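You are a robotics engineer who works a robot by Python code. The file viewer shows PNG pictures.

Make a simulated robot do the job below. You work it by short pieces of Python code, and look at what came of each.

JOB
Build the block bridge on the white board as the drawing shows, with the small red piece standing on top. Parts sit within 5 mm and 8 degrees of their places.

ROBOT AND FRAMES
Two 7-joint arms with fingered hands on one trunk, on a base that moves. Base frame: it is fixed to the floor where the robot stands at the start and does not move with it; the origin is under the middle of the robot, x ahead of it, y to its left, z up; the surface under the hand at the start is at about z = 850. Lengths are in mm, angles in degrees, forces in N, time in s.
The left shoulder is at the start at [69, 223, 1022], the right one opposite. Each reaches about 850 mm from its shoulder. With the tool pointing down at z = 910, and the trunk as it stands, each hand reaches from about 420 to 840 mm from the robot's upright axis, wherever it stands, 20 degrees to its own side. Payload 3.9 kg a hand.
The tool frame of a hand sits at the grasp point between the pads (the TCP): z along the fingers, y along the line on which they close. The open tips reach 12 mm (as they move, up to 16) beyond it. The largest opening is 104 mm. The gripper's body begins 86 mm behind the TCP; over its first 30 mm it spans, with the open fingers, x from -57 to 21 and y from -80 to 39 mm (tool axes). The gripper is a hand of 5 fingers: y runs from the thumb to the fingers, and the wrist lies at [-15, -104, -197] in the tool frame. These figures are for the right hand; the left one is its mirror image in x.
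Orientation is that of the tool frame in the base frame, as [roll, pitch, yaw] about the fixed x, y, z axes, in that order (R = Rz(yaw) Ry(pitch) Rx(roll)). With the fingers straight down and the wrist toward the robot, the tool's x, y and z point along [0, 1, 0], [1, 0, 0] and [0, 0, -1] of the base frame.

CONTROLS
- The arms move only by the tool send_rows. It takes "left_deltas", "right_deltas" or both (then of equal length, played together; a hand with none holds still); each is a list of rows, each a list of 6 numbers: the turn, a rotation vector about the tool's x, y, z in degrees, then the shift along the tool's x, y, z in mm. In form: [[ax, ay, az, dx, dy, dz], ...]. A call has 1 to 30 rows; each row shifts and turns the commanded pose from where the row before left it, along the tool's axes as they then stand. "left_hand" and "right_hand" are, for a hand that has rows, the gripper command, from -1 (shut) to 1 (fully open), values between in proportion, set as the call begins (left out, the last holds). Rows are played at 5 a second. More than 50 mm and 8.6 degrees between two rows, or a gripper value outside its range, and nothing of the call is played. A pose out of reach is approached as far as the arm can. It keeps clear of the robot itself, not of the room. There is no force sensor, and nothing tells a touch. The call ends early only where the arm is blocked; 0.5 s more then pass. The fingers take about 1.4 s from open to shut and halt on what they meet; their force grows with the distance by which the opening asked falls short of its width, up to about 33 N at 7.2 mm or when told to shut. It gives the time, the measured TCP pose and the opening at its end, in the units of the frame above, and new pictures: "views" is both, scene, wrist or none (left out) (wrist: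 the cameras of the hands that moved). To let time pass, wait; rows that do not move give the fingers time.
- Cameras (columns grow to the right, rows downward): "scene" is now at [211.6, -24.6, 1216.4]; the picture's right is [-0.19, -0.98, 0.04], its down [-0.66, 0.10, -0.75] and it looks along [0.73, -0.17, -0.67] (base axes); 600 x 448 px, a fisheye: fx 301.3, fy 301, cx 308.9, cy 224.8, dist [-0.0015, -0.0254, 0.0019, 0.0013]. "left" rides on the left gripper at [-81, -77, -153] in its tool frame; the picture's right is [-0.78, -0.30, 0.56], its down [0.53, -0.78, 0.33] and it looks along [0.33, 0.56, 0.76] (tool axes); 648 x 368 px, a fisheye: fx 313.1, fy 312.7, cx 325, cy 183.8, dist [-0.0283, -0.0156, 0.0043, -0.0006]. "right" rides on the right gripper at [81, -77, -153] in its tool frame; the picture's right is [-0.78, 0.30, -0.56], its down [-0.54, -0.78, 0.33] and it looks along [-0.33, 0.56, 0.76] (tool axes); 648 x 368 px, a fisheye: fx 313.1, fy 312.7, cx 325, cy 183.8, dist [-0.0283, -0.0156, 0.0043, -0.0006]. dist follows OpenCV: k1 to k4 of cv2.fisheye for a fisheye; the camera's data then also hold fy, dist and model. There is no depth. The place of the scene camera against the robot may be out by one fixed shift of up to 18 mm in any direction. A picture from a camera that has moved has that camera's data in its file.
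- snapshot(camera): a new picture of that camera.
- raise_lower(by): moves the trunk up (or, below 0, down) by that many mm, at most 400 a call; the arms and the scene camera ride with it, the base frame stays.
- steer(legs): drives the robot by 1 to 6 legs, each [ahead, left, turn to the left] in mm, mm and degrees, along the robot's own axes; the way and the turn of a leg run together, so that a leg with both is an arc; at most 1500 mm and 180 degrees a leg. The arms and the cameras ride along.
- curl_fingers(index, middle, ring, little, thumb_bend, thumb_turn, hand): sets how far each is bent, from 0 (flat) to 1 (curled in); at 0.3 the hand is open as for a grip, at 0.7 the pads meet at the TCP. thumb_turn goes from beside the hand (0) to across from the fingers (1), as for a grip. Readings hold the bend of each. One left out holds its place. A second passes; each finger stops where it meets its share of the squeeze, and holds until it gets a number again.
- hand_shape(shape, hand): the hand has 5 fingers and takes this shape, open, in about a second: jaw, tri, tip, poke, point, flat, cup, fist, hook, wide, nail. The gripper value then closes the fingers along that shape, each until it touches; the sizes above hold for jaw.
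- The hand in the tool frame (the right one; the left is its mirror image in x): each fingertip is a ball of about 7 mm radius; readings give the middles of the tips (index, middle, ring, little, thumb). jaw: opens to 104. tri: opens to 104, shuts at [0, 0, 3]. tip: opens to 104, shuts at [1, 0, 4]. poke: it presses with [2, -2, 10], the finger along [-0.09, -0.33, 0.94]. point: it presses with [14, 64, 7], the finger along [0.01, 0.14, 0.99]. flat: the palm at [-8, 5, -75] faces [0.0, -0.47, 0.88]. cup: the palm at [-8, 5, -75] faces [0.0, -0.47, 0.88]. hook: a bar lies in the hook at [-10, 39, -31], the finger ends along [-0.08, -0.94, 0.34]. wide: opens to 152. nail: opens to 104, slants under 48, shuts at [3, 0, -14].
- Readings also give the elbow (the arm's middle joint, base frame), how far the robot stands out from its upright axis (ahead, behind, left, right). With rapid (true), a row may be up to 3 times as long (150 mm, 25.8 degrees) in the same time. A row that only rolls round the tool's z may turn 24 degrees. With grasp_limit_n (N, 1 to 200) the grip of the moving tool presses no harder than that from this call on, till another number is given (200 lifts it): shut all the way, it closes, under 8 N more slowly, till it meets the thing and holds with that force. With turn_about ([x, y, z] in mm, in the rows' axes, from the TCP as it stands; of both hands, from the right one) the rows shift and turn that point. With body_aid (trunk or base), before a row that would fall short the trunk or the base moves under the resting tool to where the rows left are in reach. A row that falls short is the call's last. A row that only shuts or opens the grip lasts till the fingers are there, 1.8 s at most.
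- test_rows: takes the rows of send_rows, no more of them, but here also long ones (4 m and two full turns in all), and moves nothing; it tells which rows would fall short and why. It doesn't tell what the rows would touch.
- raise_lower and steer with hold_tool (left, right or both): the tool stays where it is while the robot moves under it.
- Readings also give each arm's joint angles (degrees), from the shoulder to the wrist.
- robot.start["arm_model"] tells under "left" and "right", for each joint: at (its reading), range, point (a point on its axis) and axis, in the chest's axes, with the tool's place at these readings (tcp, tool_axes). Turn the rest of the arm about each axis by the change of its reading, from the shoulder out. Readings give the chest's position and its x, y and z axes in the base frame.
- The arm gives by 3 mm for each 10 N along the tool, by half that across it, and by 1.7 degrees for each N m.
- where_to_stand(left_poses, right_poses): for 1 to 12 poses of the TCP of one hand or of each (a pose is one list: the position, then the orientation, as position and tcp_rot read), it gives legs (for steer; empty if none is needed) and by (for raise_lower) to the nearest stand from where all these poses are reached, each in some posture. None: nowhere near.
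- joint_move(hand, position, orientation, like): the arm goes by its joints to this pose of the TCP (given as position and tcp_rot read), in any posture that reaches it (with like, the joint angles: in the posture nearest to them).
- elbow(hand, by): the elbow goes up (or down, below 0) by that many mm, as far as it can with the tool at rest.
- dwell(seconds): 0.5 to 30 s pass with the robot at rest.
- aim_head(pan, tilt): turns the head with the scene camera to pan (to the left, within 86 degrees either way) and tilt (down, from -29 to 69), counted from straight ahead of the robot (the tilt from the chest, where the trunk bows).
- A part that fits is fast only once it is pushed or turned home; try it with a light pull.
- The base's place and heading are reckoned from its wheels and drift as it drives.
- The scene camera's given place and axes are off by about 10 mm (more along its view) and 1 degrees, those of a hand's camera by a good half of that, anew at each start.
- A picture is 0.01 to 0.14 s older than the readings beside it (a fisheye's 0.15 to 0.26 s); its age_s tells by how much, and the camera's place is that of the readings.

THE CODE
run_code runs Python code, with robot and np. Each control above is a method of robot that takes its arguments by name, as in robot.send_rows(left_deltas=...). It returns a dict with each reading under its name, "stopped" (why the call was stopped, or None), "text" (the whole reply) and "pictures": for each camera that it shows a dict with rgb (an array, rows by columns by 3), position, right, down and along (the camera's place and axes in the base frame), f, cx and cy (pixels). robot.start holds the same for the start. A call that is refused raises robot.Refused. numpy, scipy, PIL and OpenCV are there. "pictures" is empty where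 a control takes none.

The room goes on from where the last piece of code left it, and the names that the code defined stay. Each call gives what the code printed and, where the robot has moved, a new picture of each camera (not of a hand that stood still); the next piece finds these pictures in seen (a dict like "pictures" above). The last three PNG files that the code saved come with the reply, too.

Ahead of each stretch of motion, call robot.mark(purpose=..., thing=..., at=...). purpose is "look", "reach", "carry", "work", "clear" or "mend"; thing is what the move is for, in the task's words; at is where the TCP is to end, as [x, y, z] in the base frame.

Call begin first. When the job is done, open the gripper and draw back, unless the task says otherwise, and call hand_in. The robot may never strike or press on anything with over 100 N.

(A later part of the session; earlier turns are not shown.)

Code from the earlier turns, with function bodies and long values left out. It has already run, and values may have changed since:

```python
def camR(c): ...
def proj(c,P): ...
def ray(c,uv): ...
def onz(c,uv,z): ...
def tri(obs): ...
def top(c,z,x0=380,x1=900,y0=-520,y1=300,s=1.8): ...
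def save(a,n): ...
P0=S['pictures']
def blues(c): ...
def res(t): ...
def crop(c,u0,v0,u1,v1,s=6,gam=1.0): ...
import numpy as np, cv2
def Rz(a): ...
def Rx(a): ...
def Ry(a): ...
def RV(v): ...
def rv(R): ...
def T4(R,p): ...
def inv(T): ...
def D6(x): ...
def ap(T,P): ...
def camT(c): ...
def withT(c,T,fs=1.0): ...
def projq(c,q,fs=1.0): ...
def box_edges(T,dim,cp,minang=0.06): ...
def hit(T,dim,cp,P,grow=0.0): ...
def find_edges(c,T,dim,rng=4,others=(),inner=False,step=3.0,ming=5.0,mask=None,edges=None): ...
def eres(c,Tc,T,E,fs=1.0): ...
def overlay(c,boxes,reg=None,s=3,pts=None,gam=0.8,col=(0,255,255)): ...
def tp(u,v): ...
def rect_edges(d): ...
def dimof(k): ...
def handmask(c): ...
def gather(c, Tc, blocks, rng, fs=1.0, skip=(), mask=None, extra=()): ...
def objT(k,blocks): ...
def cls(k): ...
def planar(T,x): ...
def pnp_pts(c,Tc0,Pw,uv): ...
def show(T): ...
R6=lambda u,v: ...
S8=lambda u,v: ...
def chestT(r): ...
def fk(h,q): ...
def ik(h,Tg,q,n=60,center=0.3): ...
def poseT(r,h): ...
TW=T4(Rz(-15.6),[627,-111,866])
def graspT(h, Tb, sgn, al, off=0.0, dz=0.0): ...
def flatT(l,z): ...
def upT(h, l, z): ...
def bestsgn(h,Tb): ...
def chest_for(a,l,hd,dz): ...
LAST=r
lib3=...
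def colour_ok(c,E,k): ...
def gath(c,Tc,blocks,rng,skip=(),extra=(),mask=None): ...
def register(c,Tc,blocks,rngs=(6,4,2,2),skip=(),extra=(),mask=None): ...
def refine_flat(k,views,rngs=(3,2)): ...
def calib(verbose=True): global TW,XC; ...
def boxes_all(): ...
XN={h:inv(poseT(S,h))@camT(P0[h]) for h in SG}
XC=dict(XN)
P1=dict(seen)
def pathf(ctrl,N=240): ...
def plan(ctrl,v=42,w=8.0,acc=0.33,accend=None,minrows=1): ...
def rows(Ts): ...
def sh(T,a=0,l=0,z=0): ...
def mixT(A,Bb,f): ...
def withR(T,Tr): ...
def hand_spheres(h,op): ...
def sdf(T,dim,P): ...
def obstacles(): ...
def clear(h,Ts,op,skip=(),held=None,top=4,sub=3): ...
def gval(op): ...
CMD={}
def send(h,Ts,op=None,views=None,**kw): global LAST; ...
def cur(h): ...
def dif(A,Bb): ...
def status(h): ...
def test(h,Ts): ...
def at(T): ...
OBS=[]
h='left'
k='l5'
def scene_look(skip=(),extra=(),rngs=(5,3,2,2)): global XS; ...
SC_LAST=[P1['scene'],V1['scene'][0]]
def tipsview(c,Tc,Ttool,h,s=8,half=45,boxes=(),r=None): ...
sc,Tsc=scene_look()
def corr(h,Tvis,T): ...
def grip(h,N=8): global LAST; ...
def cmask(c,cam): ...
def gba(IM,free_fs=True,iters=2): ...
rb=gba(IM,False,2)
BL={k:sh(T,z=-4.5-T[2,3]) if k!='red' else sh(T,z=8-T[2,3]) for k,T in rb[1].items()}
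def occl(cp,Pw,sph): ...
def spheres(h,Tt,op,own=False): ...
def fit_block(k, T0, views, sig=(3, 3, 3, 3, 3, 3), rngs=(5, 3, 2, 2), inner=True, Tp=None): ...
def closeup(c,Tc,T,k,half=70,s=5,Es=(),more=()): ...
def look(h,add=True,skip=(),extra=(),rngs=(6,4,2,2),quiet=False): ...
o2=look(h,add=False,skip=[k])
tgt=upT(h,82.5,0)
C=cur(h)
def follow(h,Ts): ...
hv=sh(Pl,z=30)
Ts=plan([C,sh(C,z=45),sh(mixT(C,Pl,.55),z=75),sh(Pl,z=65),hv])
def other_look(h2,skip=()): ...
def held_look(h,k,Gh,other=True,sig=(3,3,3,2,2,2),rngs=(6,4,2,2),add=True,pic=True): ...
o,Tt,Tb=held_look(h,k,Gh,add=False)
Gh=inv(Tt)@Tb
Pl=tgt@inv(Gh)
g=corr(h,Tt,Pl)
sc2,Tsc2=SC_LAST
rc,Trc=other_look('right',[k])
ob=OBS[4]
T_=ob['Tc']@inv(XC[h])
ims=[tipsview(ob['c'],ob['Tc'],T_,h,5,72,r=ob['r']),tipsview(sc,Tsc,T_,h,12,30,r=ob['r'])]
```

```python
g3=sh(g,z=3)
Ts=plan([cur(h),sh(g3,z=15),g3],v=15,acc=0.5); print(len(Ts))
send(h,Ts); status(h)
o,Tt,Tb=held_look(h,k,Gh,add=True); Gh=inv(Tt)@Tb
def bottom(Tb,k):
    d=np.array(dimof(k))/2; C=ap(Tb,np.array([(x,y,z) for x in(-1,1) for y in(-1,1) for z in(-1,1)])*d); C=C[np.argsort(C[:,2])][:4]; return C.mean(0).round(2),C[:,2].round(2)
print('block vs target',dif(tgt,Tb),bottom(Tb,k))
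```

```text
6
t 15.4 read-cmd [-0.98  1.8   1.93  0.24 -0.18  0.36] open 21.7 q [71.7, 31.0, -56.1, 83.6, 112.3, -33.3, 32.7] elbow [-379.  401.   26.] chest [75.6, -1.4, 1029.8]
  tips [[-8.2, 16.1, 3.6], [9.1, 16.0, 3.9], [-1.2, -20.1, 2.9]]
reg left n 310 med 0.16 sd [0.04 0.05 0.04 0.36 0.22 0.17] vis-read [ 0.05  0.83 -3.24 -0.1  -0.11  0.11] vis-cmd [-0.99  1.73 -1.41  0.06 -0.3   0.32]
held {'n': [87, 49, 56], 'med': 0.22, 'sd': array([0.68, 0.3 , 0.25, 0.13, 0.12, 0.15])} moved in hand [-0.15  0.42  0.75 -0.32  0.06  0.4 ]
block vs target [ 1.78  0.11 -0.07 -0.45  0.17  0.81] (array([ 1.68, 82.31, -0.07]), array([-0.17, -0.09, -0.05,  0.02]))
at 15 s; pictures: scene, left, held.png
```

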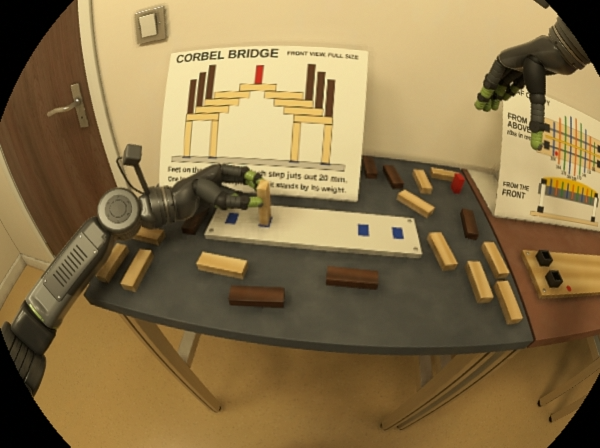

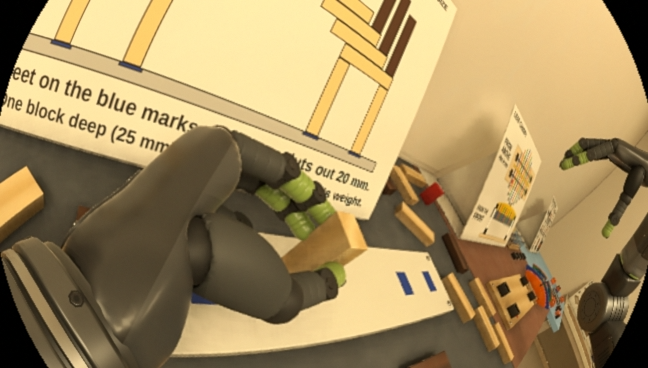

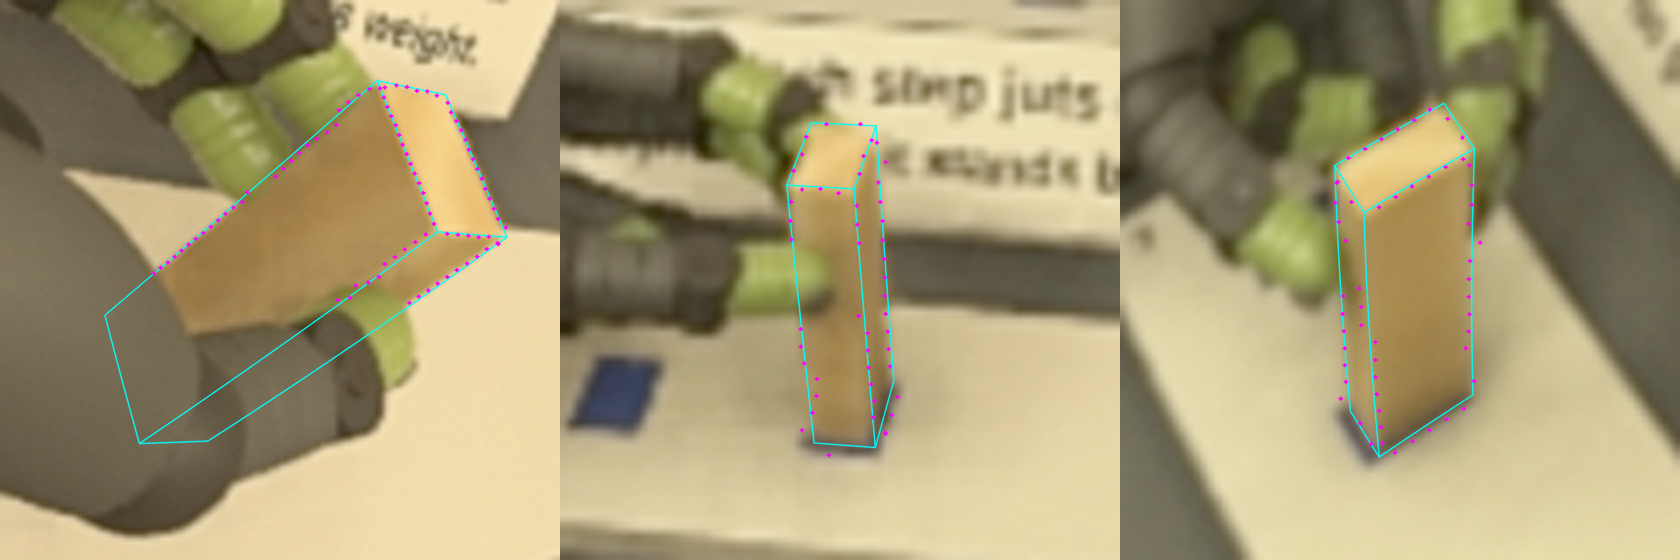

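```python
def tab(h,last=99):
    for ob in [x for x in OBS if x['h']==h and 'cmd' in x][-last:]:
        r=ob['r'];vis=ob['Tc']@inv(XC[h]);C=inv(TW)@ob['cmd'];F=inv(TW)@chestT(r)@fk(h,np.array(r[h+'_joint angles']))[0]
        print(r['time_s'],show(C)[:3],'vis',dif(C,vis),'read',dif(C,inv(TW)@poseT(r,h))[:3],'cam',dif(C,inv(TW)@camT(ob['c'])@inv(XN[h]))[:3],'fk',dif(C,F))
tab(h)
for c,T in [(P1['scene'],rb[0][3]),(sc,rb[0][8]),(sc2,Tsc2),SC_LAST]: print(show(T),show(inv(TW)@camT(c)),dif(inv(TW)@camT(c),T))
for c,T in [(P1['right'],rb[0][4]),(rc,Trc),other_look('right',[k])]: print(show(T),show(inv(TW)@camT(c)),dif(inv(TW)@camT(c),T))
print(LAST['text'])
```

```text
7.0 [-111.2  210.6   51. ] vis [-0.16 -0.76 -0.05  0.16  0.15  0.02] read [-1.25  0.45  0.97] cam [0.02 0.62 0.53] fk [-4.12  0.24  3.94  0.09 -0.11  0.05]
8.4 [-110.4  212.6    5.4] vis [ 0.04 -0.48  1.37 -0.12  0.15  0.18] read [-0.22 -0.93 -0.25] cam [-0.7  -0.11  0.31] fk [-3.51 -0.7   3.16 -0.23 -0.15  0.27]
13.9 [ 2.5 91.6 89.2] vis [-2.88  2.    2.45  0.19 -0.41 -0.09] read [-1.7  -0.74  1.08] cam [-2.81  1.01  0.72] fk [-3.5   0.28  2.37 -0.13 -0.31  0.17]
15.4 [ 4.  90.6 54.1] vis [-0.99  1.73 -1.41  0.06 -0.3   0.32] read [-0.98  1.8   1.93] cam [-1.1   0.01  1.73] fk [-2.97  0.56  3.46  0.18 -0.27  0.18]
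[-374.6  -18.6  336.5 -131.9   -1.8  -84.4] [-382.1  -15.8  356.2 -131.8   -2.3  -85.6] [  7.55  -2.79 -19.73   0.46   0.21   1.19]
[-376.3  -18.4  340.  -131.7   -1.8  -84.4] [-384.   -15.8  359.7 -131.5   -2.2  -85.6] [  7.73  -2.61 -19.73   0.44   0.22   1.17]
[-374.3  -18.6  336.9 -131.9   -1.8  -84.4] [-381.9  -15.4  356.5 -131.8   -2.3  -85.6] [  7.6   -3.15 -19.67   0.48   0.2    1.2 ]
[-374.2  -18.3  336.6 -131.9   -1.8  -84.4] [-382.1  -15.6  356.3 -131.8   -2.3  -85.6] [  7.85  -2.74 -19.79   0.46   0.21   1.19]
[-117.2 -188.2  387.3 -156.1  -34.7  -53.5] [-113.3 -193.6  390.4 -156.6  -33.7  -53.5] [-3.88  5.4  -3.17 -0.57 -0.94  0.32]
[-116.9 -187.7  387.4 -156.2  -34.8  -53.4] [-113.2 -193.5  390.4 -156.7  -33.7  -53.5] [-3.68  5.73 -3.05 -0.63 -0.93  0.3 ]
[-117.  -187.8  387.5 -156.2  -34.8  -53.4] [-113.6 -193.6  390.7 -156.6  -33.7  -53.5] [-3.36  5.8  -3.21 -0.63 -0.91  0.3 ]
time_s: 15.4
left_position: [655.4, -21.9, 916.2]
left_tcp_rot: [177.6, 77.9, 73.2]
left_opening: 21.7
left_shape: tri
left_bend: [0.63, 0.64, 1.0, 1.0, 0.6, 1.0]
left_fingertips: [[-8.2, 16.1, 3.6], [9.1, 16.0, 3.9], [24.8, -3.5, -65.1], [37.3, -4.9, -70.7], [-1.2, -20.1, 2.9]]
left_joint angles: [71.7, 31.0, -56.1, 83.6, 112.3, -33.3, 32.7]
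left_elbow: [369.2, 376.5, 886.1]
right_position: [543.3, -347.6, 1096.2]
right_tcp_rot: [-179.9, -0.1, 90.0]
right_opening: 103.6
right_shape: jaw
right_bend: [0.3, 0.3, 0.3, 0.3, 0.3, 0.97]
right_fingertips: [[5.5, 57.9, 2.9], [-11.3, 58.2, 3.3], [-28.3, 59.0, -0.2], [-43.1, 56.9, -18.6], [0.1, -58.7, 2.0]]
right_joint angles: [104.9, 54.8, -37.2, 97.4, -107.2, 115.0, -150.1]
right_elbow: [310.4, -483.6, 1048.2]
left joints allow a turn about the tool's z of: [80.0, -120.0]
trunk travel left (down, up): [-150.0, 241.0]
robot x, y, heading: [44.7, 1.0, 0.2]
stands out: [676.0, 432.0, 457.0, 563.0]
chest position: [75.6, -1.4, 1029.8]
chest axes: [[0.9781, 0.0019, -0.2079], [-0.0018, 1.0, 0.0009], [0.2079, -0.0005, 0.9781]]
head pan, tilt: [-11.3, 30.0]
at 15 s; pictures: none, as the robot has not moved
```

```python
print([ob['c']['age_s'] for ob in OBS if 'c' in ob])
LAST=robot.dwell(seconds=0.5); status(h)
o,Tt,Tb=held_look(h,k,Gh,add=True); Gh=inv(Tt)@Tb
print('block vs target',dif(tgt,Tb),bottom(Tb,k)); tab(h,2)
```

```text
[0.238, 0.23, 0.24, 0.226]
t 15.9 read-cmd [-0.98  1.8   1.73  0.24 -0.07  0.27] open 21.7 q [71.7, 31.0, -56.1, 83.5, 112.4, -33.3, 32.7] elbow [-379.  401.   26.] chest [75.6, -1.4, 1029.8]
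  tips [[-8.2, 16.1, 3.6], [8.3, 15.6, 5.0], [-1.2, -20.1, 2.9]]
reg left n 343 med 0.14 sd [0.04 0.04 0.03 0.34 0.21 0.18] vis-read [-0.54  0.92 -3.16  0.08 -0.19  0.15] vis-cmd [-1.56  1.84 -1.51  0.25 -0.32  0.32]
held {'n': [89, 51, 59], 'med': 0.23, 'sd': array([0.69, 0.29, 0.23, 0.14, 0.11, 0.14])} moved in hand [ 0.11 -0.21  0.31 -0.47 -0.13 -0.14]
block vs target [ 1.32  0.06  0.11 -0.73  0.02  0.66] (array([ 1.31, 82.08,  0.11]), array([0.01, 0.02, 0.2 , 0.21]))
15.4 [ 4.  90.6 54.1] vis [-0.99  1.73 -1.41  0.06 -0.3   0.32] read [-0.98  1.8   1.93] cam [-1.1   0.01  1.73] fk [-2.97  0.56  3.46  0.18 -0.27  0.18]
15.9 [ 4.  90.6 54.1] vis [-1.56  1.84 -1.51  0.25 -0.32  0.32] read [-0.98  1.8   1.73] cam [-1.07  0.04  1.57] fk [-2.58  1.05  3.26  0.09 -0.17  0.24]
at 16 s; pictures: scene, held.png
```

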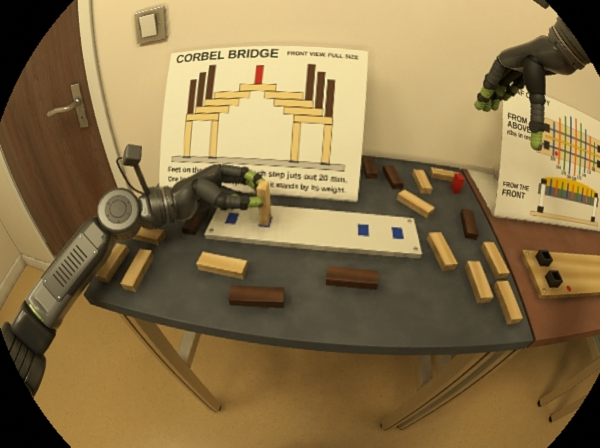

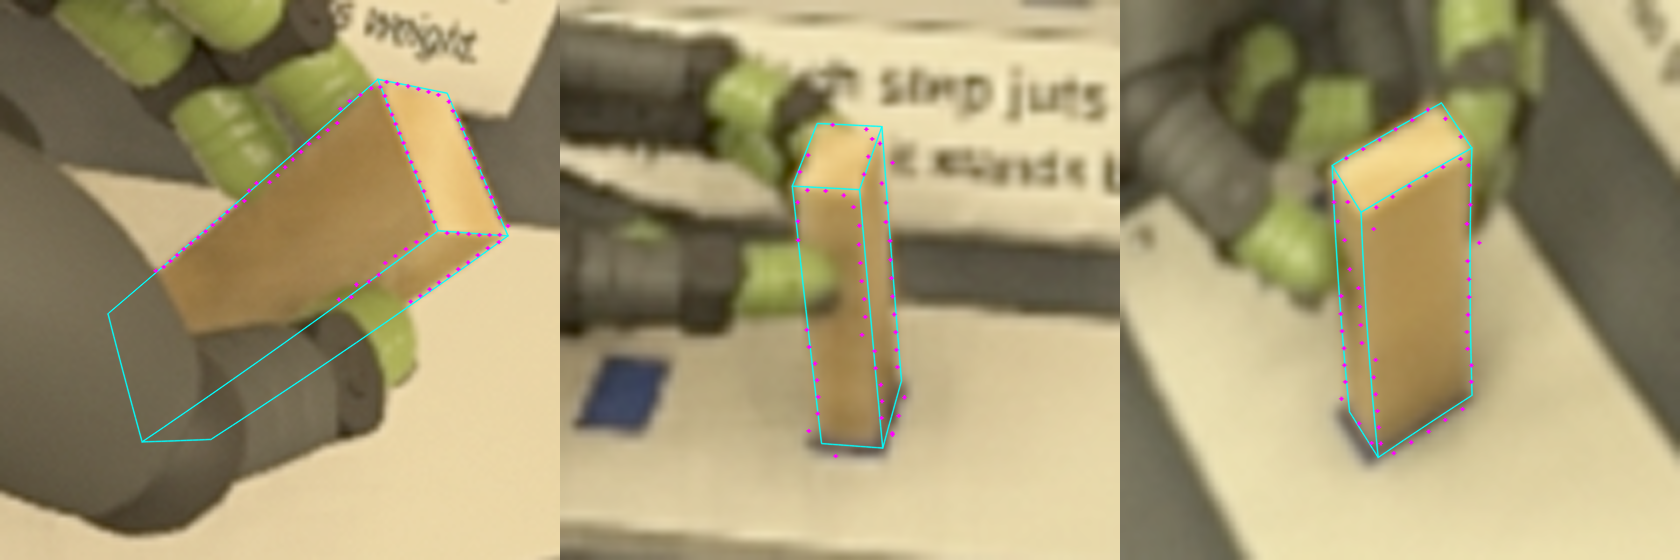

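```python
def release(h,op=42):
    global LAST
    LAST=robot.send_rows(**{h+'_deltas':[[0]*6],h+'_hand':gval(op)}); return LAST
robot.mark(purpose="clear",thing="left inner leg",at=at(cur(h)))
release(h,42); status(h)
o,Tt,Tb=held_look(h,k,Gh,add=True); print('block vs target',dif(tgt,Tb),bottom(Tb,k))
OBS=[x for x in OBS if 'r' not in x or x['r']['time_s']>15.8]+[o2]
calib(); tab(h)
```

```text
t 17.6 read-cmd [-0.26 -0.07  1.63  0.24 -0.07  0.17] open 41.4 q [71.7, 31.0, -56.2, 83.6, 112.3, -33.3, 32.7] elbow [-379.  402.   25.] chest [75.8, -1.4, 1029.7]
  tips [[-7.7, 27.7, 3.9], [8.0, 27.6, 4.1], [-0.1, -28.1, 2.8]]
reg left n 353 med 0.14 sd [0.04 0.05 0.03 0.39 0.18 0.15] vis-read [-1.01  1.62 -3.53  0.09 -0.16  0.21] vis-cmd [-1.7   1.53 -2.2   0.28 -0.27  0.32]
held {'n': [90, 48, 58], 'med': 0.2, 'sd': array([0.73, 0.29, 0.23, 0.13, 0.11, 0.15])} moved in hand [-0.01 -0.12  0.64  0.08 -0.18  0.67]
block vs target [ 1.17 -0.36  0.05 -0.63 -0.12  1.33] (array([ 1.25, 81.73,  0.05]), array([-0.05, -0.01,  0.11,  0.16]))
TW [ 628.3 -109.5  862.7    0.     0.   -15.5] sd [0.91 0.8  0.83 0.09] 
 L [-0.22 -0.28  0.68  5.22 -1.91  4.45] [0.06 0.08 0.09 0.65 0.69 1.04] 
 R [ 0.34  0.9  -0.36 -6.28 -2.24 -3.53] [0.12 0.11 0.12 1.15 1.17 1.34] rms 0.66
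15.9 [ 3.7 89.9 51.5] vis [-0.76  0.76  1.97  0.24 -0.19  0.09] read [-0.99  1.8   1.73] cam [-1.07  0.04  1.57] fk [-2.58  1.04  3.26  0.09 -0.17  0.24]
17.6 [ 3.7 89.9 51.5] vis [-0.9   0.45  1.28  0.27 -0.14  0.09] read [-0.26 -0.07  1.63] cam [-1.11 -0.1   1.04] fk [-3.    0.25  2.38  0.23 -0.18  0.14]
9.8 [-111.   211.6    2.8] vis [-0.25 -0.56  1.   -0.06  0.16  0.17] read [-0.08 -0.68 -0.15] cam [-0.59  0.09  0.31] fk [-3.45 -0.59  3.1  -0.23 -0.14  0.27]
at 18 s; pictures: scene, left, held.png
```

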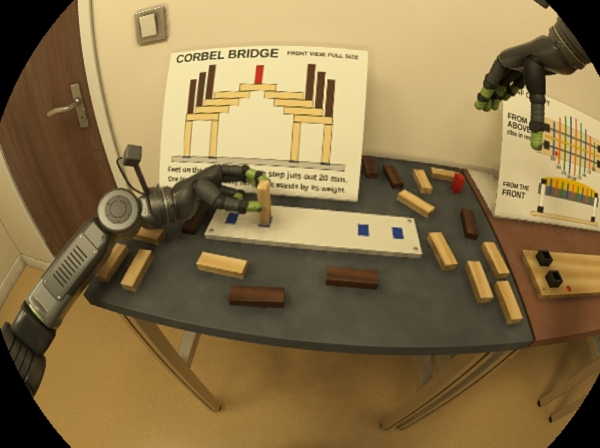

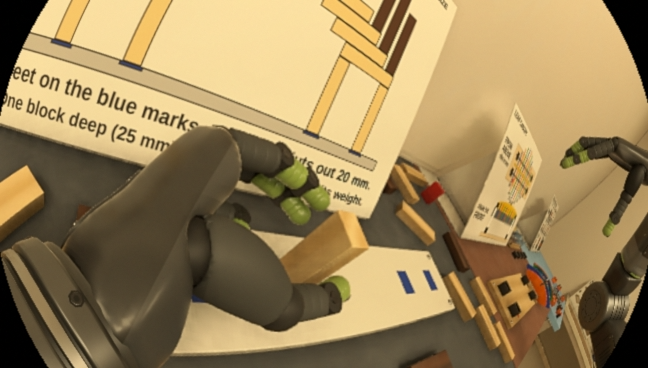

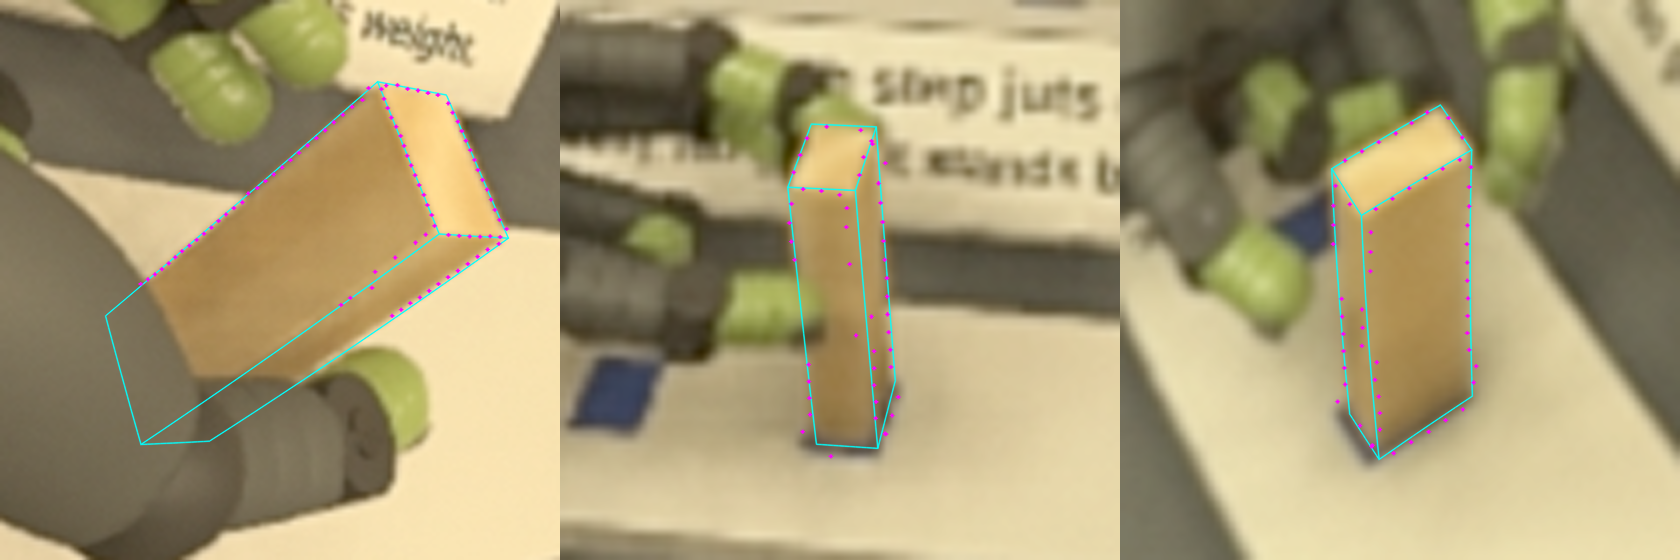

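```python
lib6=r'''
def look(h,add=True,skip=(),extra=(),rngs=(5,3,2,2),quiet=False):
    c=robot.snapshot(camera=h)['pictures'][h]
    Tt=camT(c)@inv(XN[h]); Tg=inv(TW)@Tt@XC[h]
    Tc,cov,n,med=register(c,Tg,BL,rngs,skip=skip,extra=extra,mask=cmask(c,h))
    if cov is None: cov=np.eye(6)*1e3
    # fuse with the kinematic pose
    d=inv(Tc)@Tg; e=np.r_[rv(d[:3,:3]),d[:3,3]]; Ck=np.diag([.15**2]*3+[0.8**2]*3); Tf=Tc@D6(cov@np.linalg.solve(cov+Ck,e))
    if not quiet: print('reg',h,'n',n,'med %.2f'%med,'sd',np.sqrt(np.diag(cov))[3:],'vis-kin',dif(inv(TW)@Tt,Tc@inv(XC[h])),'vis-cmd',dif(cur(h),Tf@inv(XC[h])))
    o=dict(h=h,Tt=Tt,Tc=Tf,Tv=Tc,cov=cov,c=c,cmd=CMD[h].copy(),r=LAST)
    if add and n>100: OBS.append(dict(o,Tc=Tc))
    return o
def settle(Ts,n=2): return list(Ts)+[Ts[-1]]*n
def snap_rest(k,T,z):
    # the same block, set level on height z
    R=T[:3,:3];i=np.argmax(np.abs(R[2]));v=R[:,i]*np.sign(R[2,i]);ax=np.cross(v,[0,0,1.]);R=RV(np.degrees(ax))@R
    return T4(R,[T[0,3],T[1,3],z+dimof(k)[i]/2])
OFF={'left':np.array([-0.3,-0.4,1.0]),'right':np.zeros(3)}
def cmdpose(h,T): return sh(T,*(-OFF[h]))
def plan_pick(h,k,sgn,al,off,pre,op=40,dz=None,dy=1.0,lift=70,roll=0,via=None,**kw):
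    dz=6+0.11*abs(al) if dz is None else dz
    Gp=graspT(h,BL[k],sgn,al,off,dz)@T4(np.eye(3),[0,dy,0])
    if roll: Gp=T4(RV(BL[k][:3,0]*roll)@Gp[:3,:3],Gp[:3,3])
    g=cmdpose(h,Gp); C=cur(h)
    ctrl=[C]+pre(C,g)+(via(g) if via else [sh(g,z=lift),sh(g,z=28)])+[g]
    Ts=plan(ctrl,**kw); Ta=[sh(T,*OFF[h]) for T in Ts]
    print('rows',len(Ts)-1,'grasp',show(Gp),'\n clear',clear(h,Ta,op,top=6),'\n',test(h,Ts),follow(h,Ts))
    return Gp,Ts
def do_pick(h,k,Gp,Ts,what,op=40,N=8):
    robot.mark(purpose="reach",thing=what,at=at(Gp))
    send(h,Ts,op=op)
    e=dif(Gp,inv(TW)@poseT(LAST,h)); print('read vs grasp',e)
    if np.abs(e[:3]).max()>4.5 or np.abs(e[3:]).max()>1.5: status(h); raise RuntimeError('off at grasp')
    return close_on(h,k,Gp,N)
def close_on(h,k,Gp,N=8):
    grip(h,N); status(h)
    o=look(h,skip=[k]); Tt=o['Tc']@inv(XC[h]); print('tool vs grasp',dif(Gp,Tt))
    sig=(1.5,0.7,3,2,3,0.5) if k!='red' else (2,2,6,3,3,0.5)
    Tb,info,Es=fit_block(k,BL[k],[(o['c'],o['Tc'],[spheres(h,Tt,25,True)])],sig=sig,rngs=(6,4,2,2))
    Gh=inv(Tt)@Tb; print(info,'block moved',dif(BL[k],Tb),'\n in hand',show(Gh),'tips on block',ap(inv(Gh),np.array(LAST[h+'_fingertips'])[[0,1,4]]).round(1).tolist())
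    save(closeup(o['c'],o['Tc'],Tb,k,70,5,Es),'grip.png'); BL[k]=Tb
    return Gh
def plan_carry(h,k,Gh,tgt,mid,hover=8,**kw):
    Pl=tgt@inv(Gh); g=cmdpose(h,Pl); C=cur(h); hv=sh(g,z=hover)
    Ts=plan([C]+mid(C,g)+[hv],**kw); Ta=[sh(T,*OFF[h]) for T in Ts]; op=LAST[h+'_opening']+2
    print('rows',len(Ts)-1,'place',show(Pl),'\n clear',clear(h,Ta[2:],op,skip=[k],held=(Gh,dimof(k)),top=7),'\n at place',clear(h,[sh(Pl,z=hover),Pl],40,skip=[k],top=3),'\n',test(h,Ts),follow(h,Ts))
    return Pl,Ts
def do_carry(h,k,Gh,tgt,Pl,Ts,what):
    robot.mark(purpose="carry",thing=what,at=at(Pl))
    send(h,settle(Ts)); status(h)
    o,Tt,Tb=held_look(h,k,Gh); print('block vs target',dif(tgt,Tb),bottom(Tb,k))
    return inv(Tt)@Tb,Tt
def lower(h,k,Gh,Tt,tgt,gap=0.0,v=6,rotgain=1.0):
    Tb=Tt@Gh; t2=T4(RV(rv(tgt[:3,:3]@Tb[:3,:3].T)*rotgain)@Tb[:3,:3],tgt[:3,3])
    g=corr(h,Tt,sh(t2,z=gap)@inv(Gh)); C=cur(h); dzz=C[2,3]-g[2,3]
    Ts=plan([C,sh(g,z=max(dzz,0)*0.65),sh(g,z=max(dzz,0)*0.3),g],v=v,acc=0.6,minrows=2)
    send(h,settle(Ts)); status(h)
    o,Tt,Tb=held_look(h,k,Gh); print('block vs target',dif(tgt,Tb),bottom(Tb,k))
    return inv(Tt)@Tb,Tt
def let_go(h,k,Gh,tgt,z,what,op=40):
    robot.mark(purpose="clear",thing=what,at=at(cur(h)))
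    release(h,op); status(h)
    o,Tt,Tb=held_look(h,k,Gh); print('FREE block vs target',dif(tgt,Tb),bottom(Tb,k))
    BL[k]=snap_rest(k,Tb,z); PLACED[k]=tgt
PLACED={}
'''
exec(lib6)
for ob in OBS:
    if 'c' in ob: ob['Tt']=camT(ob['c'])@inv(XN[ob['h']])
OBS[0]['Tt']=camT(P1['right'])@inv(XN['right']);OBS[1]['Tt']=camT(P0['right'])@inv(XN['right']);OBS[2]['Tt']=camT(P1['left'])@inv(XN['left']);OBS[3]['Tt']=camT(P0['left'])@inv(XN['left'])
import inspect
src=lib3[lib3.index('def calib'):lib3.index('def boxes_all')].replace("(tw[2,3]-862)/8","(tw[2,3]-862)/3").replace("[0.9**2]*3","[0.5**2]*3")
exec(src); calib(); tab(h)
BL[k]=snap_rest(k,Tb,0); PLACED[k]=tgt
k='l4'
Gp,Ts=plan_pick(h,k,1,12,17,lambda C,g:[sh(C,l=30,z=8),sh(mixT(C,g,.3),l=30,z=45)],op=41)
```

```text
TW [ 627.9 -109.5  862.8    0.     0.   -15.6] sd [0.7  0.6  0.63 0.09] 
 L [-0.23 -0.31  0.67  5.31 -2.18  4.27] [0.06 0.08 0.09 0.46 0.45 0.8 ] 
 R [ 0.33  0.94 -0.31 -6.96 -1.59 -3.75] [0.12 0.11 0.12 0.86 0.89 1.  ] rms 0.8
15.9 [ 4.  90.  51.5] vis [-1.16  0.51  1.76  0.23 -0.21  0.04] read [-0.99  1.8   1.73] cam [-1.07  0.04  1.57] fk [-2.58  1.04  3.26  0.09 -0.17  0.24]
17.6 [ 4.  90.  51.5] vis [-1.3   0.2   1.07  0.26 -0.16  0.04] read [-0.26 -0.07  1.63] cam [-1.11 -0.1   1.04] fk [-3.    0.25  2.38  0.23 -0.18  0.14]
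9.8 [-110.8  211.6    2.8] vis [-0.25 -0.44  0.89 -0.05  0.18  0.11] read [-0.08 -0.68 -0.15] cam [-0.59  0.09  0.31] fk [-3.45 -0.6   3.1  -0.23 -0.14  0.27]
rows 20 grasp [-153.3  267.2    2.8  180.   -12.     0.6] 
 clear [(2.7, 'table', 'idx', np.float64(1.0)), (4.3, 'l5', 'thumb', np.float64(0.0)), (6.0, 'l4', 'thumb', np.float64(0.98)), (10.2, 'l3', 'thumb', np.float64(1.0)), (11.0, 'board', 'lit', np.float64(0.0)), (14.0, 'd1', 'body', np.float64(0.0))] 
 every row is in reach (array([ 80.,  49., -51.,  97., 106., -86., -65.]), np.float64(0.0), array([-445.,  468.,   85.]), array([-180.,  372.,  198.]))
at 18 s; pictures: scene
```

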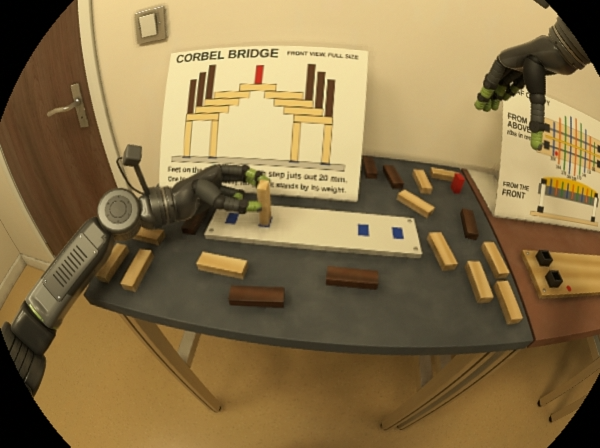

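```python
def do_pick(h,k,Gp,Ts,what,op=40,N=8):
    robot.mark(purpose="reach",thing=what,at=at(Gp))
    send(h,Ts,op=op if abs(op-LAST[h+'_opening'])>2.5 else None)
    e=dif(Gp,inv(TW)@poseT(LAST,h)); print('read vs grasp',e)
    if np.abs(e[:3]).max()>4.5 or np.abs(e[3:]).max()>1.5: status(h); raise RuntimeError('off at grasp')
    return close_on(h,k,Gp,N)
Gh=do_pick(h,k,Gp,Ts,"light block for the left outer leg",op=41)
tgt=sh(upT(h,142.5,0),a=0.3)
Pl,Ts=plan_carry(h,k,Gh,tgt,lambda C,g:[sh(C,z=45),sh(mixT(C,g,.55),z=70,l=10),sh(g,z=50,l=8),sh(g,z=25)])
```

```text
read vs grasp [-2.19  2.81 -0.3   0.1   0.    0.04]
t 23.4 read-cmd [-2.27  2.36  1.2   0.1   0.    0.04] open 19.5 q [77.4, 48.7, -47.4, 97.3, 104.4, -87.9, -63.7] elbow [-441.  467.   79.] chest [75.3, 1.1, 1030.1]
  tips [[-9.1, 15.5, 4.1], [7.9, 14.9, 3.3], [-0.3, -21.1, 3.4]]
reg left n 359 med 0.14 sd [0.17 0.16 0.18] vis-kin [ 0.9  -1.3   0.72  0.06  0.22 -0.07] vis-cmd [-1.51  2.85  1.68  0.19  0.23  0.01]
tool vs grasp [-1.21  3.25  0.68  0.18  0.23  0.01]
{'n': [69], 'med': 0.13, 'sd': array([0.75, 0.5 , 0.37, 0.4 , 0.38, 0.59])} block moved [ 1.3   4.69 -0.37  0.73 -1.54 -1.1 ] 
 in hand [  17.4   -2.4   12.2  179.7   10.2 -178.9] tips on block [[27.2, 18.4, 3.4], [10.6, 17.4, 7.2], [19.3, -18.4, 5.3]]
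rows 20 place [   3.   151.4   56.7 -173.8   79.7   96.6] 
 clear [(8.0, 'board', 'held', np.float64(1.0)), (18.2, 'd1', 'lit', np.float64(1.0)), (20.0, 'table', 'held', np.float64(1.0)), (20.7, 'l2', 'held', np.float64(0.0)), (24.1, 'l1', 'body', np.float64(1.0)), (26.6, 'l2', 'body', np.float64(1.0)), (27.0, 'board', 'lit', np.float64(1.0))] 
 at place [(10.2, 'd1', 'lit', np.float64(1.0)), (16.9, 'l1', 'body', np.float64(1.0)), (18.7, 'l2', 'body', np.float64(1.0))] 
 every row is in reach (array([ 69.,  32., -46.,  77., 116., -44.,  27.]), np.float64(0.0), array([-392.,  405.,   16.]), array([-103.,  348.,   86.]))
at 23 s; pictures: scene, left, grip.png
```

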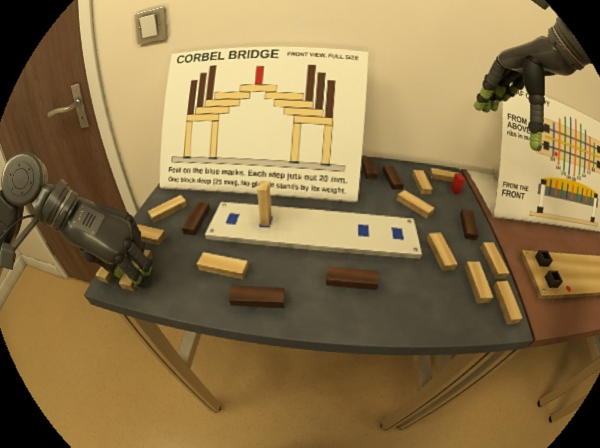

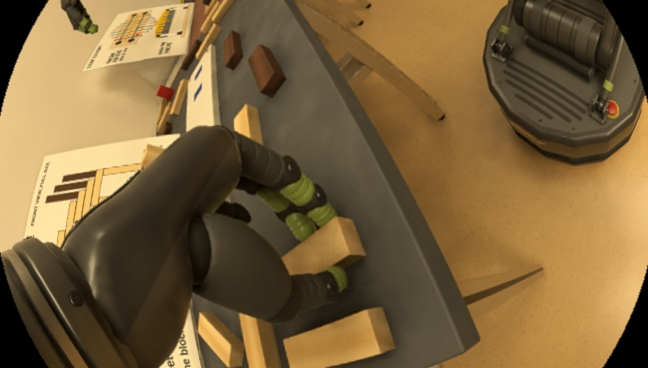

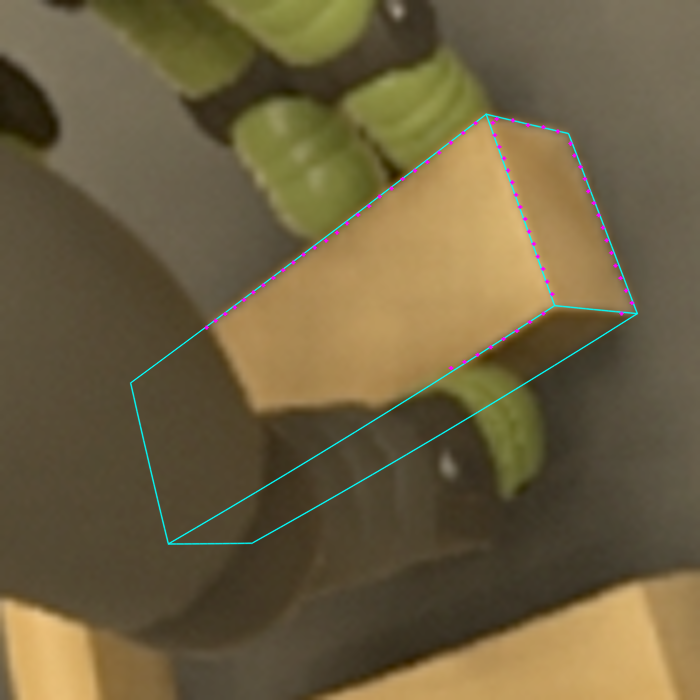

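```python
exec(lib6[lib6.index('def close_on'):lib6.index('def plan_carry')].replace("(1.5,0.7,3,2,3,0.5)","(1.0,0.1,3,2,4,0.3)"))
o=look(h,skip=[k],add=False,quiet=True); Tt=o['Tc']@inv(XC[h])
Tb,info,Es=fit_block(k,snap_rest(k,BL[k],-12),[(o['c'],o['Tc'],[spheres(h,Tt,25,True)])],sig=(1.0,0.1,3,2,4,0.3),rngs=(4,2,2)); Gh=inv(Tt)@Tb; print(info,show(Gh))
Pl,Ts=plan_carry(h,k,Gh,tgt,lambda C,g:[sh(C,z=45),sh(mixT(C,g,.55),z=70,l=10),sh(g,z=50,l=8),sh(g,z=25)])
Gh,Tt=do_carry(h,k,Gh,tgt,Pl,Ts,"light block as the left outer leg"); tab(h,1)
```

```text
{'n': [68], 'med': 0.17, 'sd': array([0.75, 0.12, 0.26, 0.29, 0.25, 0.36])} [  16.8   -2.5   11.9  179.9   11.7 -178. ]
rows 20 place [   3.4  150.8   56.3 -170.5   78.1   99.8] 
 clear [(8.0, 'board', 'held', np.float64(1.0)), (18.8, 'd1', 'lit', np.float64(1.0)), (20.0, 'table', 'held', np.float64(1.0)), (21.1, 'l2', 'held', np.float64(0.02)), (25.7, 'l1', 'body', np.float64(1.0)), (27.8, 'board', 'lit', np.float64(1.0)), (28.4, 'table', 'idx', np.float64(0.0))] 
 at place [(10.8, 'd1', 'lit', np.float64(1.0)), (18.4, 'l1', 'body', np.float64(1.0)), (20.9, 'board', 'lit', np.float64(1.0))] 
 every row is in reach (array([ 70.,  32., -48.,  78., 115., -45.,  29.]), np.float64(0.0), array([-390.,  408.,   22.]), array([-102.,  346.,   92.]))
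t 27.9 read-cmd [-1.24 -0.03  1.83  0.01  0.04  0.24] open 17.6 q [72.0, 34.7, -50.8, 79.7, 117.7, -42.6, 29.4] elbow [-394.  416.   28.] chest [77.4, -0.6, 1027.7]
  tips [[-8.9, 14.0, 4.1], [8.8, 14.2, 3.7], [-0.3, -21.1, 3.4]]
reg left n 340 med 0.15 sd [0.22 0.18 0.17] vis-kin [-0.16 -0.79  1.84  0.14 -0.09  0.02] vis-cmd [-3.24  0.07  4.53  0.06 -0.09  0.04]
held {'n': [81, 54, 51], 'med': 0.25, 'sd': array([0.9 , 0.33, 0.26, 0.16, 0.12, 0.16])} moved in hand [ 0.01 -0.28 -0.13 -0.55  1.94  0.16]
block vs target [-2.9   0.21 11.39 -0.49  1.85  0.2 ] (array([ -3.81, 142.38,  11.41]), array([10.94, 11.07, 11.75, 11.88]))
27.9 [  3.7 151.2  63.3] vis [-3.28  0.03  4.65  0.08 -0.09  0.05] read [-1.24 -0.03  1.83] cam [-3.12  0.82  2.81] fk [-4.11  0.53  3.12 -0.02 -0.11  0.1 ]
at 28 s; pictures: scene, left, held.png
```

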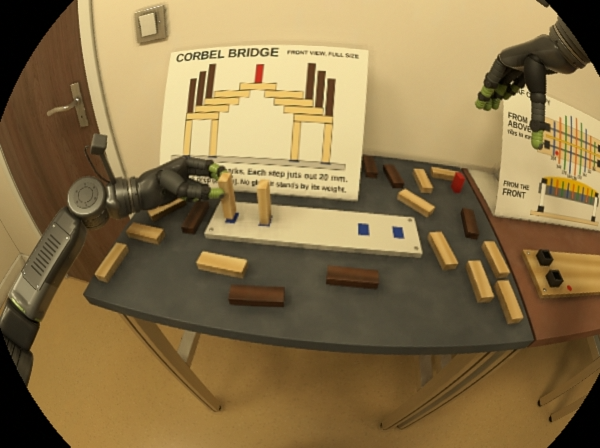

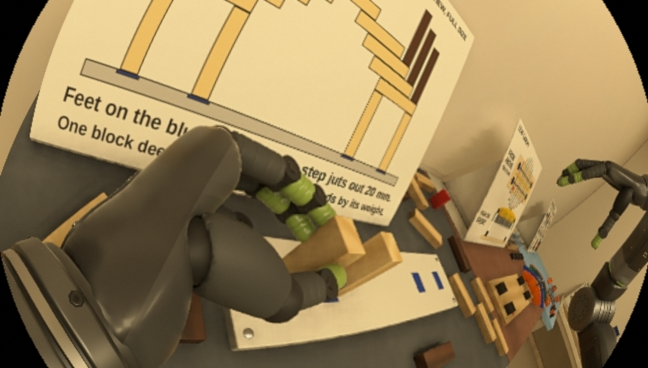

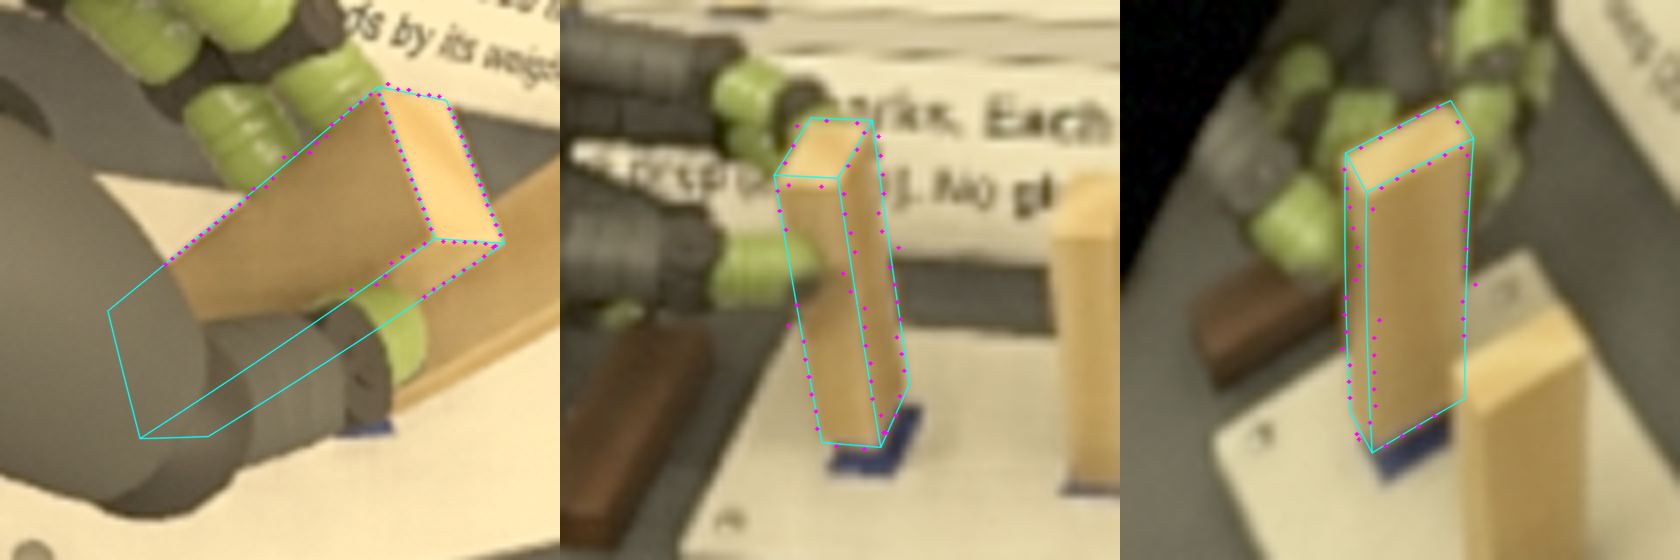

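```python
LAST=robot.dwell(seconds=0.5); status(h)
o,Tt,Tb=held_look(h,k,Gh); Gh=inv(Tt)@Tb
print('block vs target',dif(tgt,Tb),bottom(Tb,k),show(Gh)); tab(h,2); print(LAST[h+'_bend'])
print('tips on block',ap(inv(Gh),np.array(LAST[h+'_fingertips'])[[0,1,4]]).round(1).tolist())
```

```text
t 28.4 read-cmd [-1.37  0.04  1.93  0.11  0.06  0.14] open 17.6 q [72.1, 34.7, -50.8, 79.7, 117.7, -42.7, 29.4] elbow [-391.  418.   29.] chest [77.4, -0.6, 1027.7]
  tips [[-8.9, 14.0, 4.1], [8.8, 14.2, 3.7], [-0.3, -21.1, 3.4]]
reg left n 347 med 0.12 sd [0.22 0.17 0.16] vis-kin [-0.48 -1.11  0.86  0.15 -0.09 -0.  ] vis-cmd [-3.68 -0.18  3.67  0.14 -0.1  -0.02]
held {'n': [81, 54, 48], 'med': 0.24, 'sd': array([0.83, 0.33, 0.26, 0.16, 0.12, 0.15])} moved in hand [-0.05  0.15  0.15 -0.12  0.01 -0.47]
block vs target [-3.39  0.14 10.67 -0.52  1.85 -0.32] (array([ -4.3 , 142.3 ,  10.69]), array([10.22, 10.36, 11.02, 11.16])) [ 16.8  -2.5  12.  179.1  12.4 180. ]
27.9 [  3.7 151.2  63.3] vis [-3.28  0.03  4.65  0.08 -0.09  0.05] read [-1.24 -0.03  1.83] cam [-3.12  0.82  2.81] fk [-4.11  0.53  3.12 -0.02 -0.11  0.1 ]
28.4 [  3.7 151.2  63.3] vis [-3.71 -0.22  3.76  0.15 -0.11 -0.01] read [-1.37  0.04  1.93] cam [-3.23  0.89  2.9 ] fk [-4.26  0.44  3.88  0.05 -0.16  0.02]
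[0.64, 0.64, 1.0, 1.0, 0.6, 1.0]
tips on block [[26.8, 16.5, 2.5], [9.6, 16.6, 6.7], [18.5, -18.6, 4.5]]
at 28 s; pictures: scene, held.png
```

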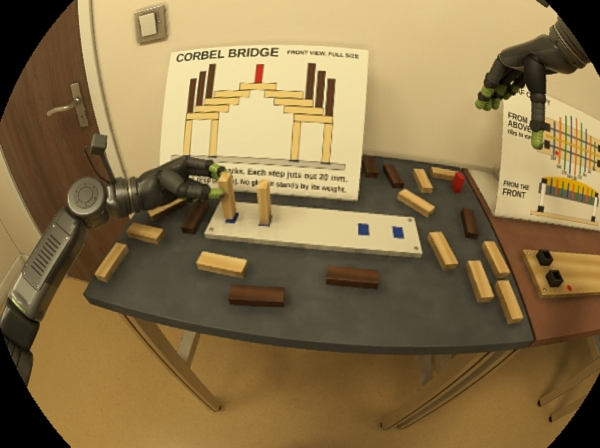

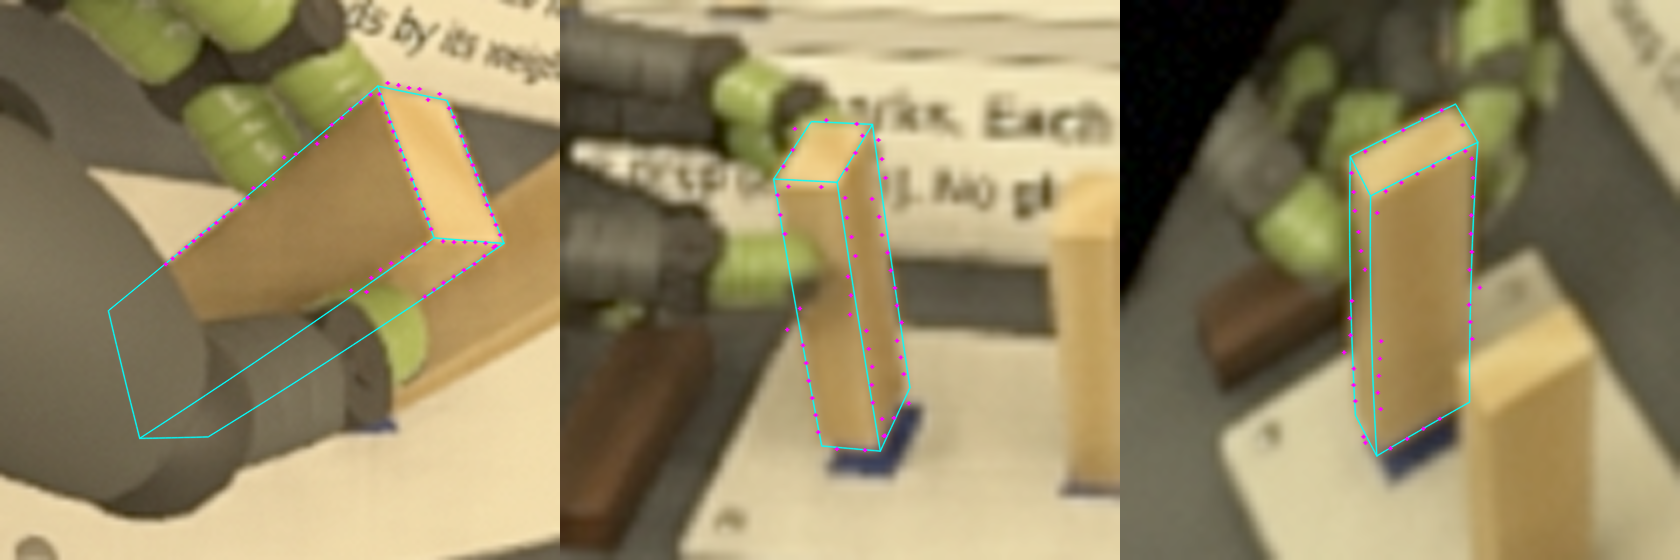

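```python
def settle(Ts,n=3): return list(Ts)+[Ts[-1]]*n
Gh,Tt=lower(h,k,Gh,Tt,tgt,gap=2.0); tab(h,1)
```

```text
t 29.9 read-cmd [-1.33 -0.66  1.63 -0.22 -0.06  0.31] open 17.6 q [70.4, 33.9, -49.8, 79.1, 117.6, -41.7, 26.3] elbow [-394.  412.   22.] chest [77.4, -0.6, 1027.7]
  tips [[-8.9, 14.0, 4.1], [8.8, 14.2, 3.7], [-0.3, -21.1, 3.4]]
reg left n 351 med 0.16 sd [0.2  0.18 0.15] vis-kin [-0.34 -1.02  0.61  0.14 -0.04  0.07] vis-cmd [-3.1  -0.28  2.51 -0.09 -0.06  0.15]
held {'n': [83, 52, 46], 'med': 0.25, 'sd': array([0.78, 0.34, 0.27, 0.16, 0.13, 0.18])} moved in hand [-0.06  0.1   0.07  0.04  0.04 -0.2 ]
block vs target [ 0.53 -0.09  0.95 -0.19  0.09 -0.03] (array([  0.77, 142.29,   0.95]), array([0.91, 0.95, 0.96, 1.  ]))
29.9 [  6.4 150.9  54.8] vis [-3.12 -0.32  2.58 -0.08 -0.06  0.16] read [-1.33 -0.66  1.63] cam [-2.79  0.7   1.97] fk [-3.51  0.58  2.86 -0.27 -0.1   0.23]
at 30 s; pictures: scene, left, held.png
```

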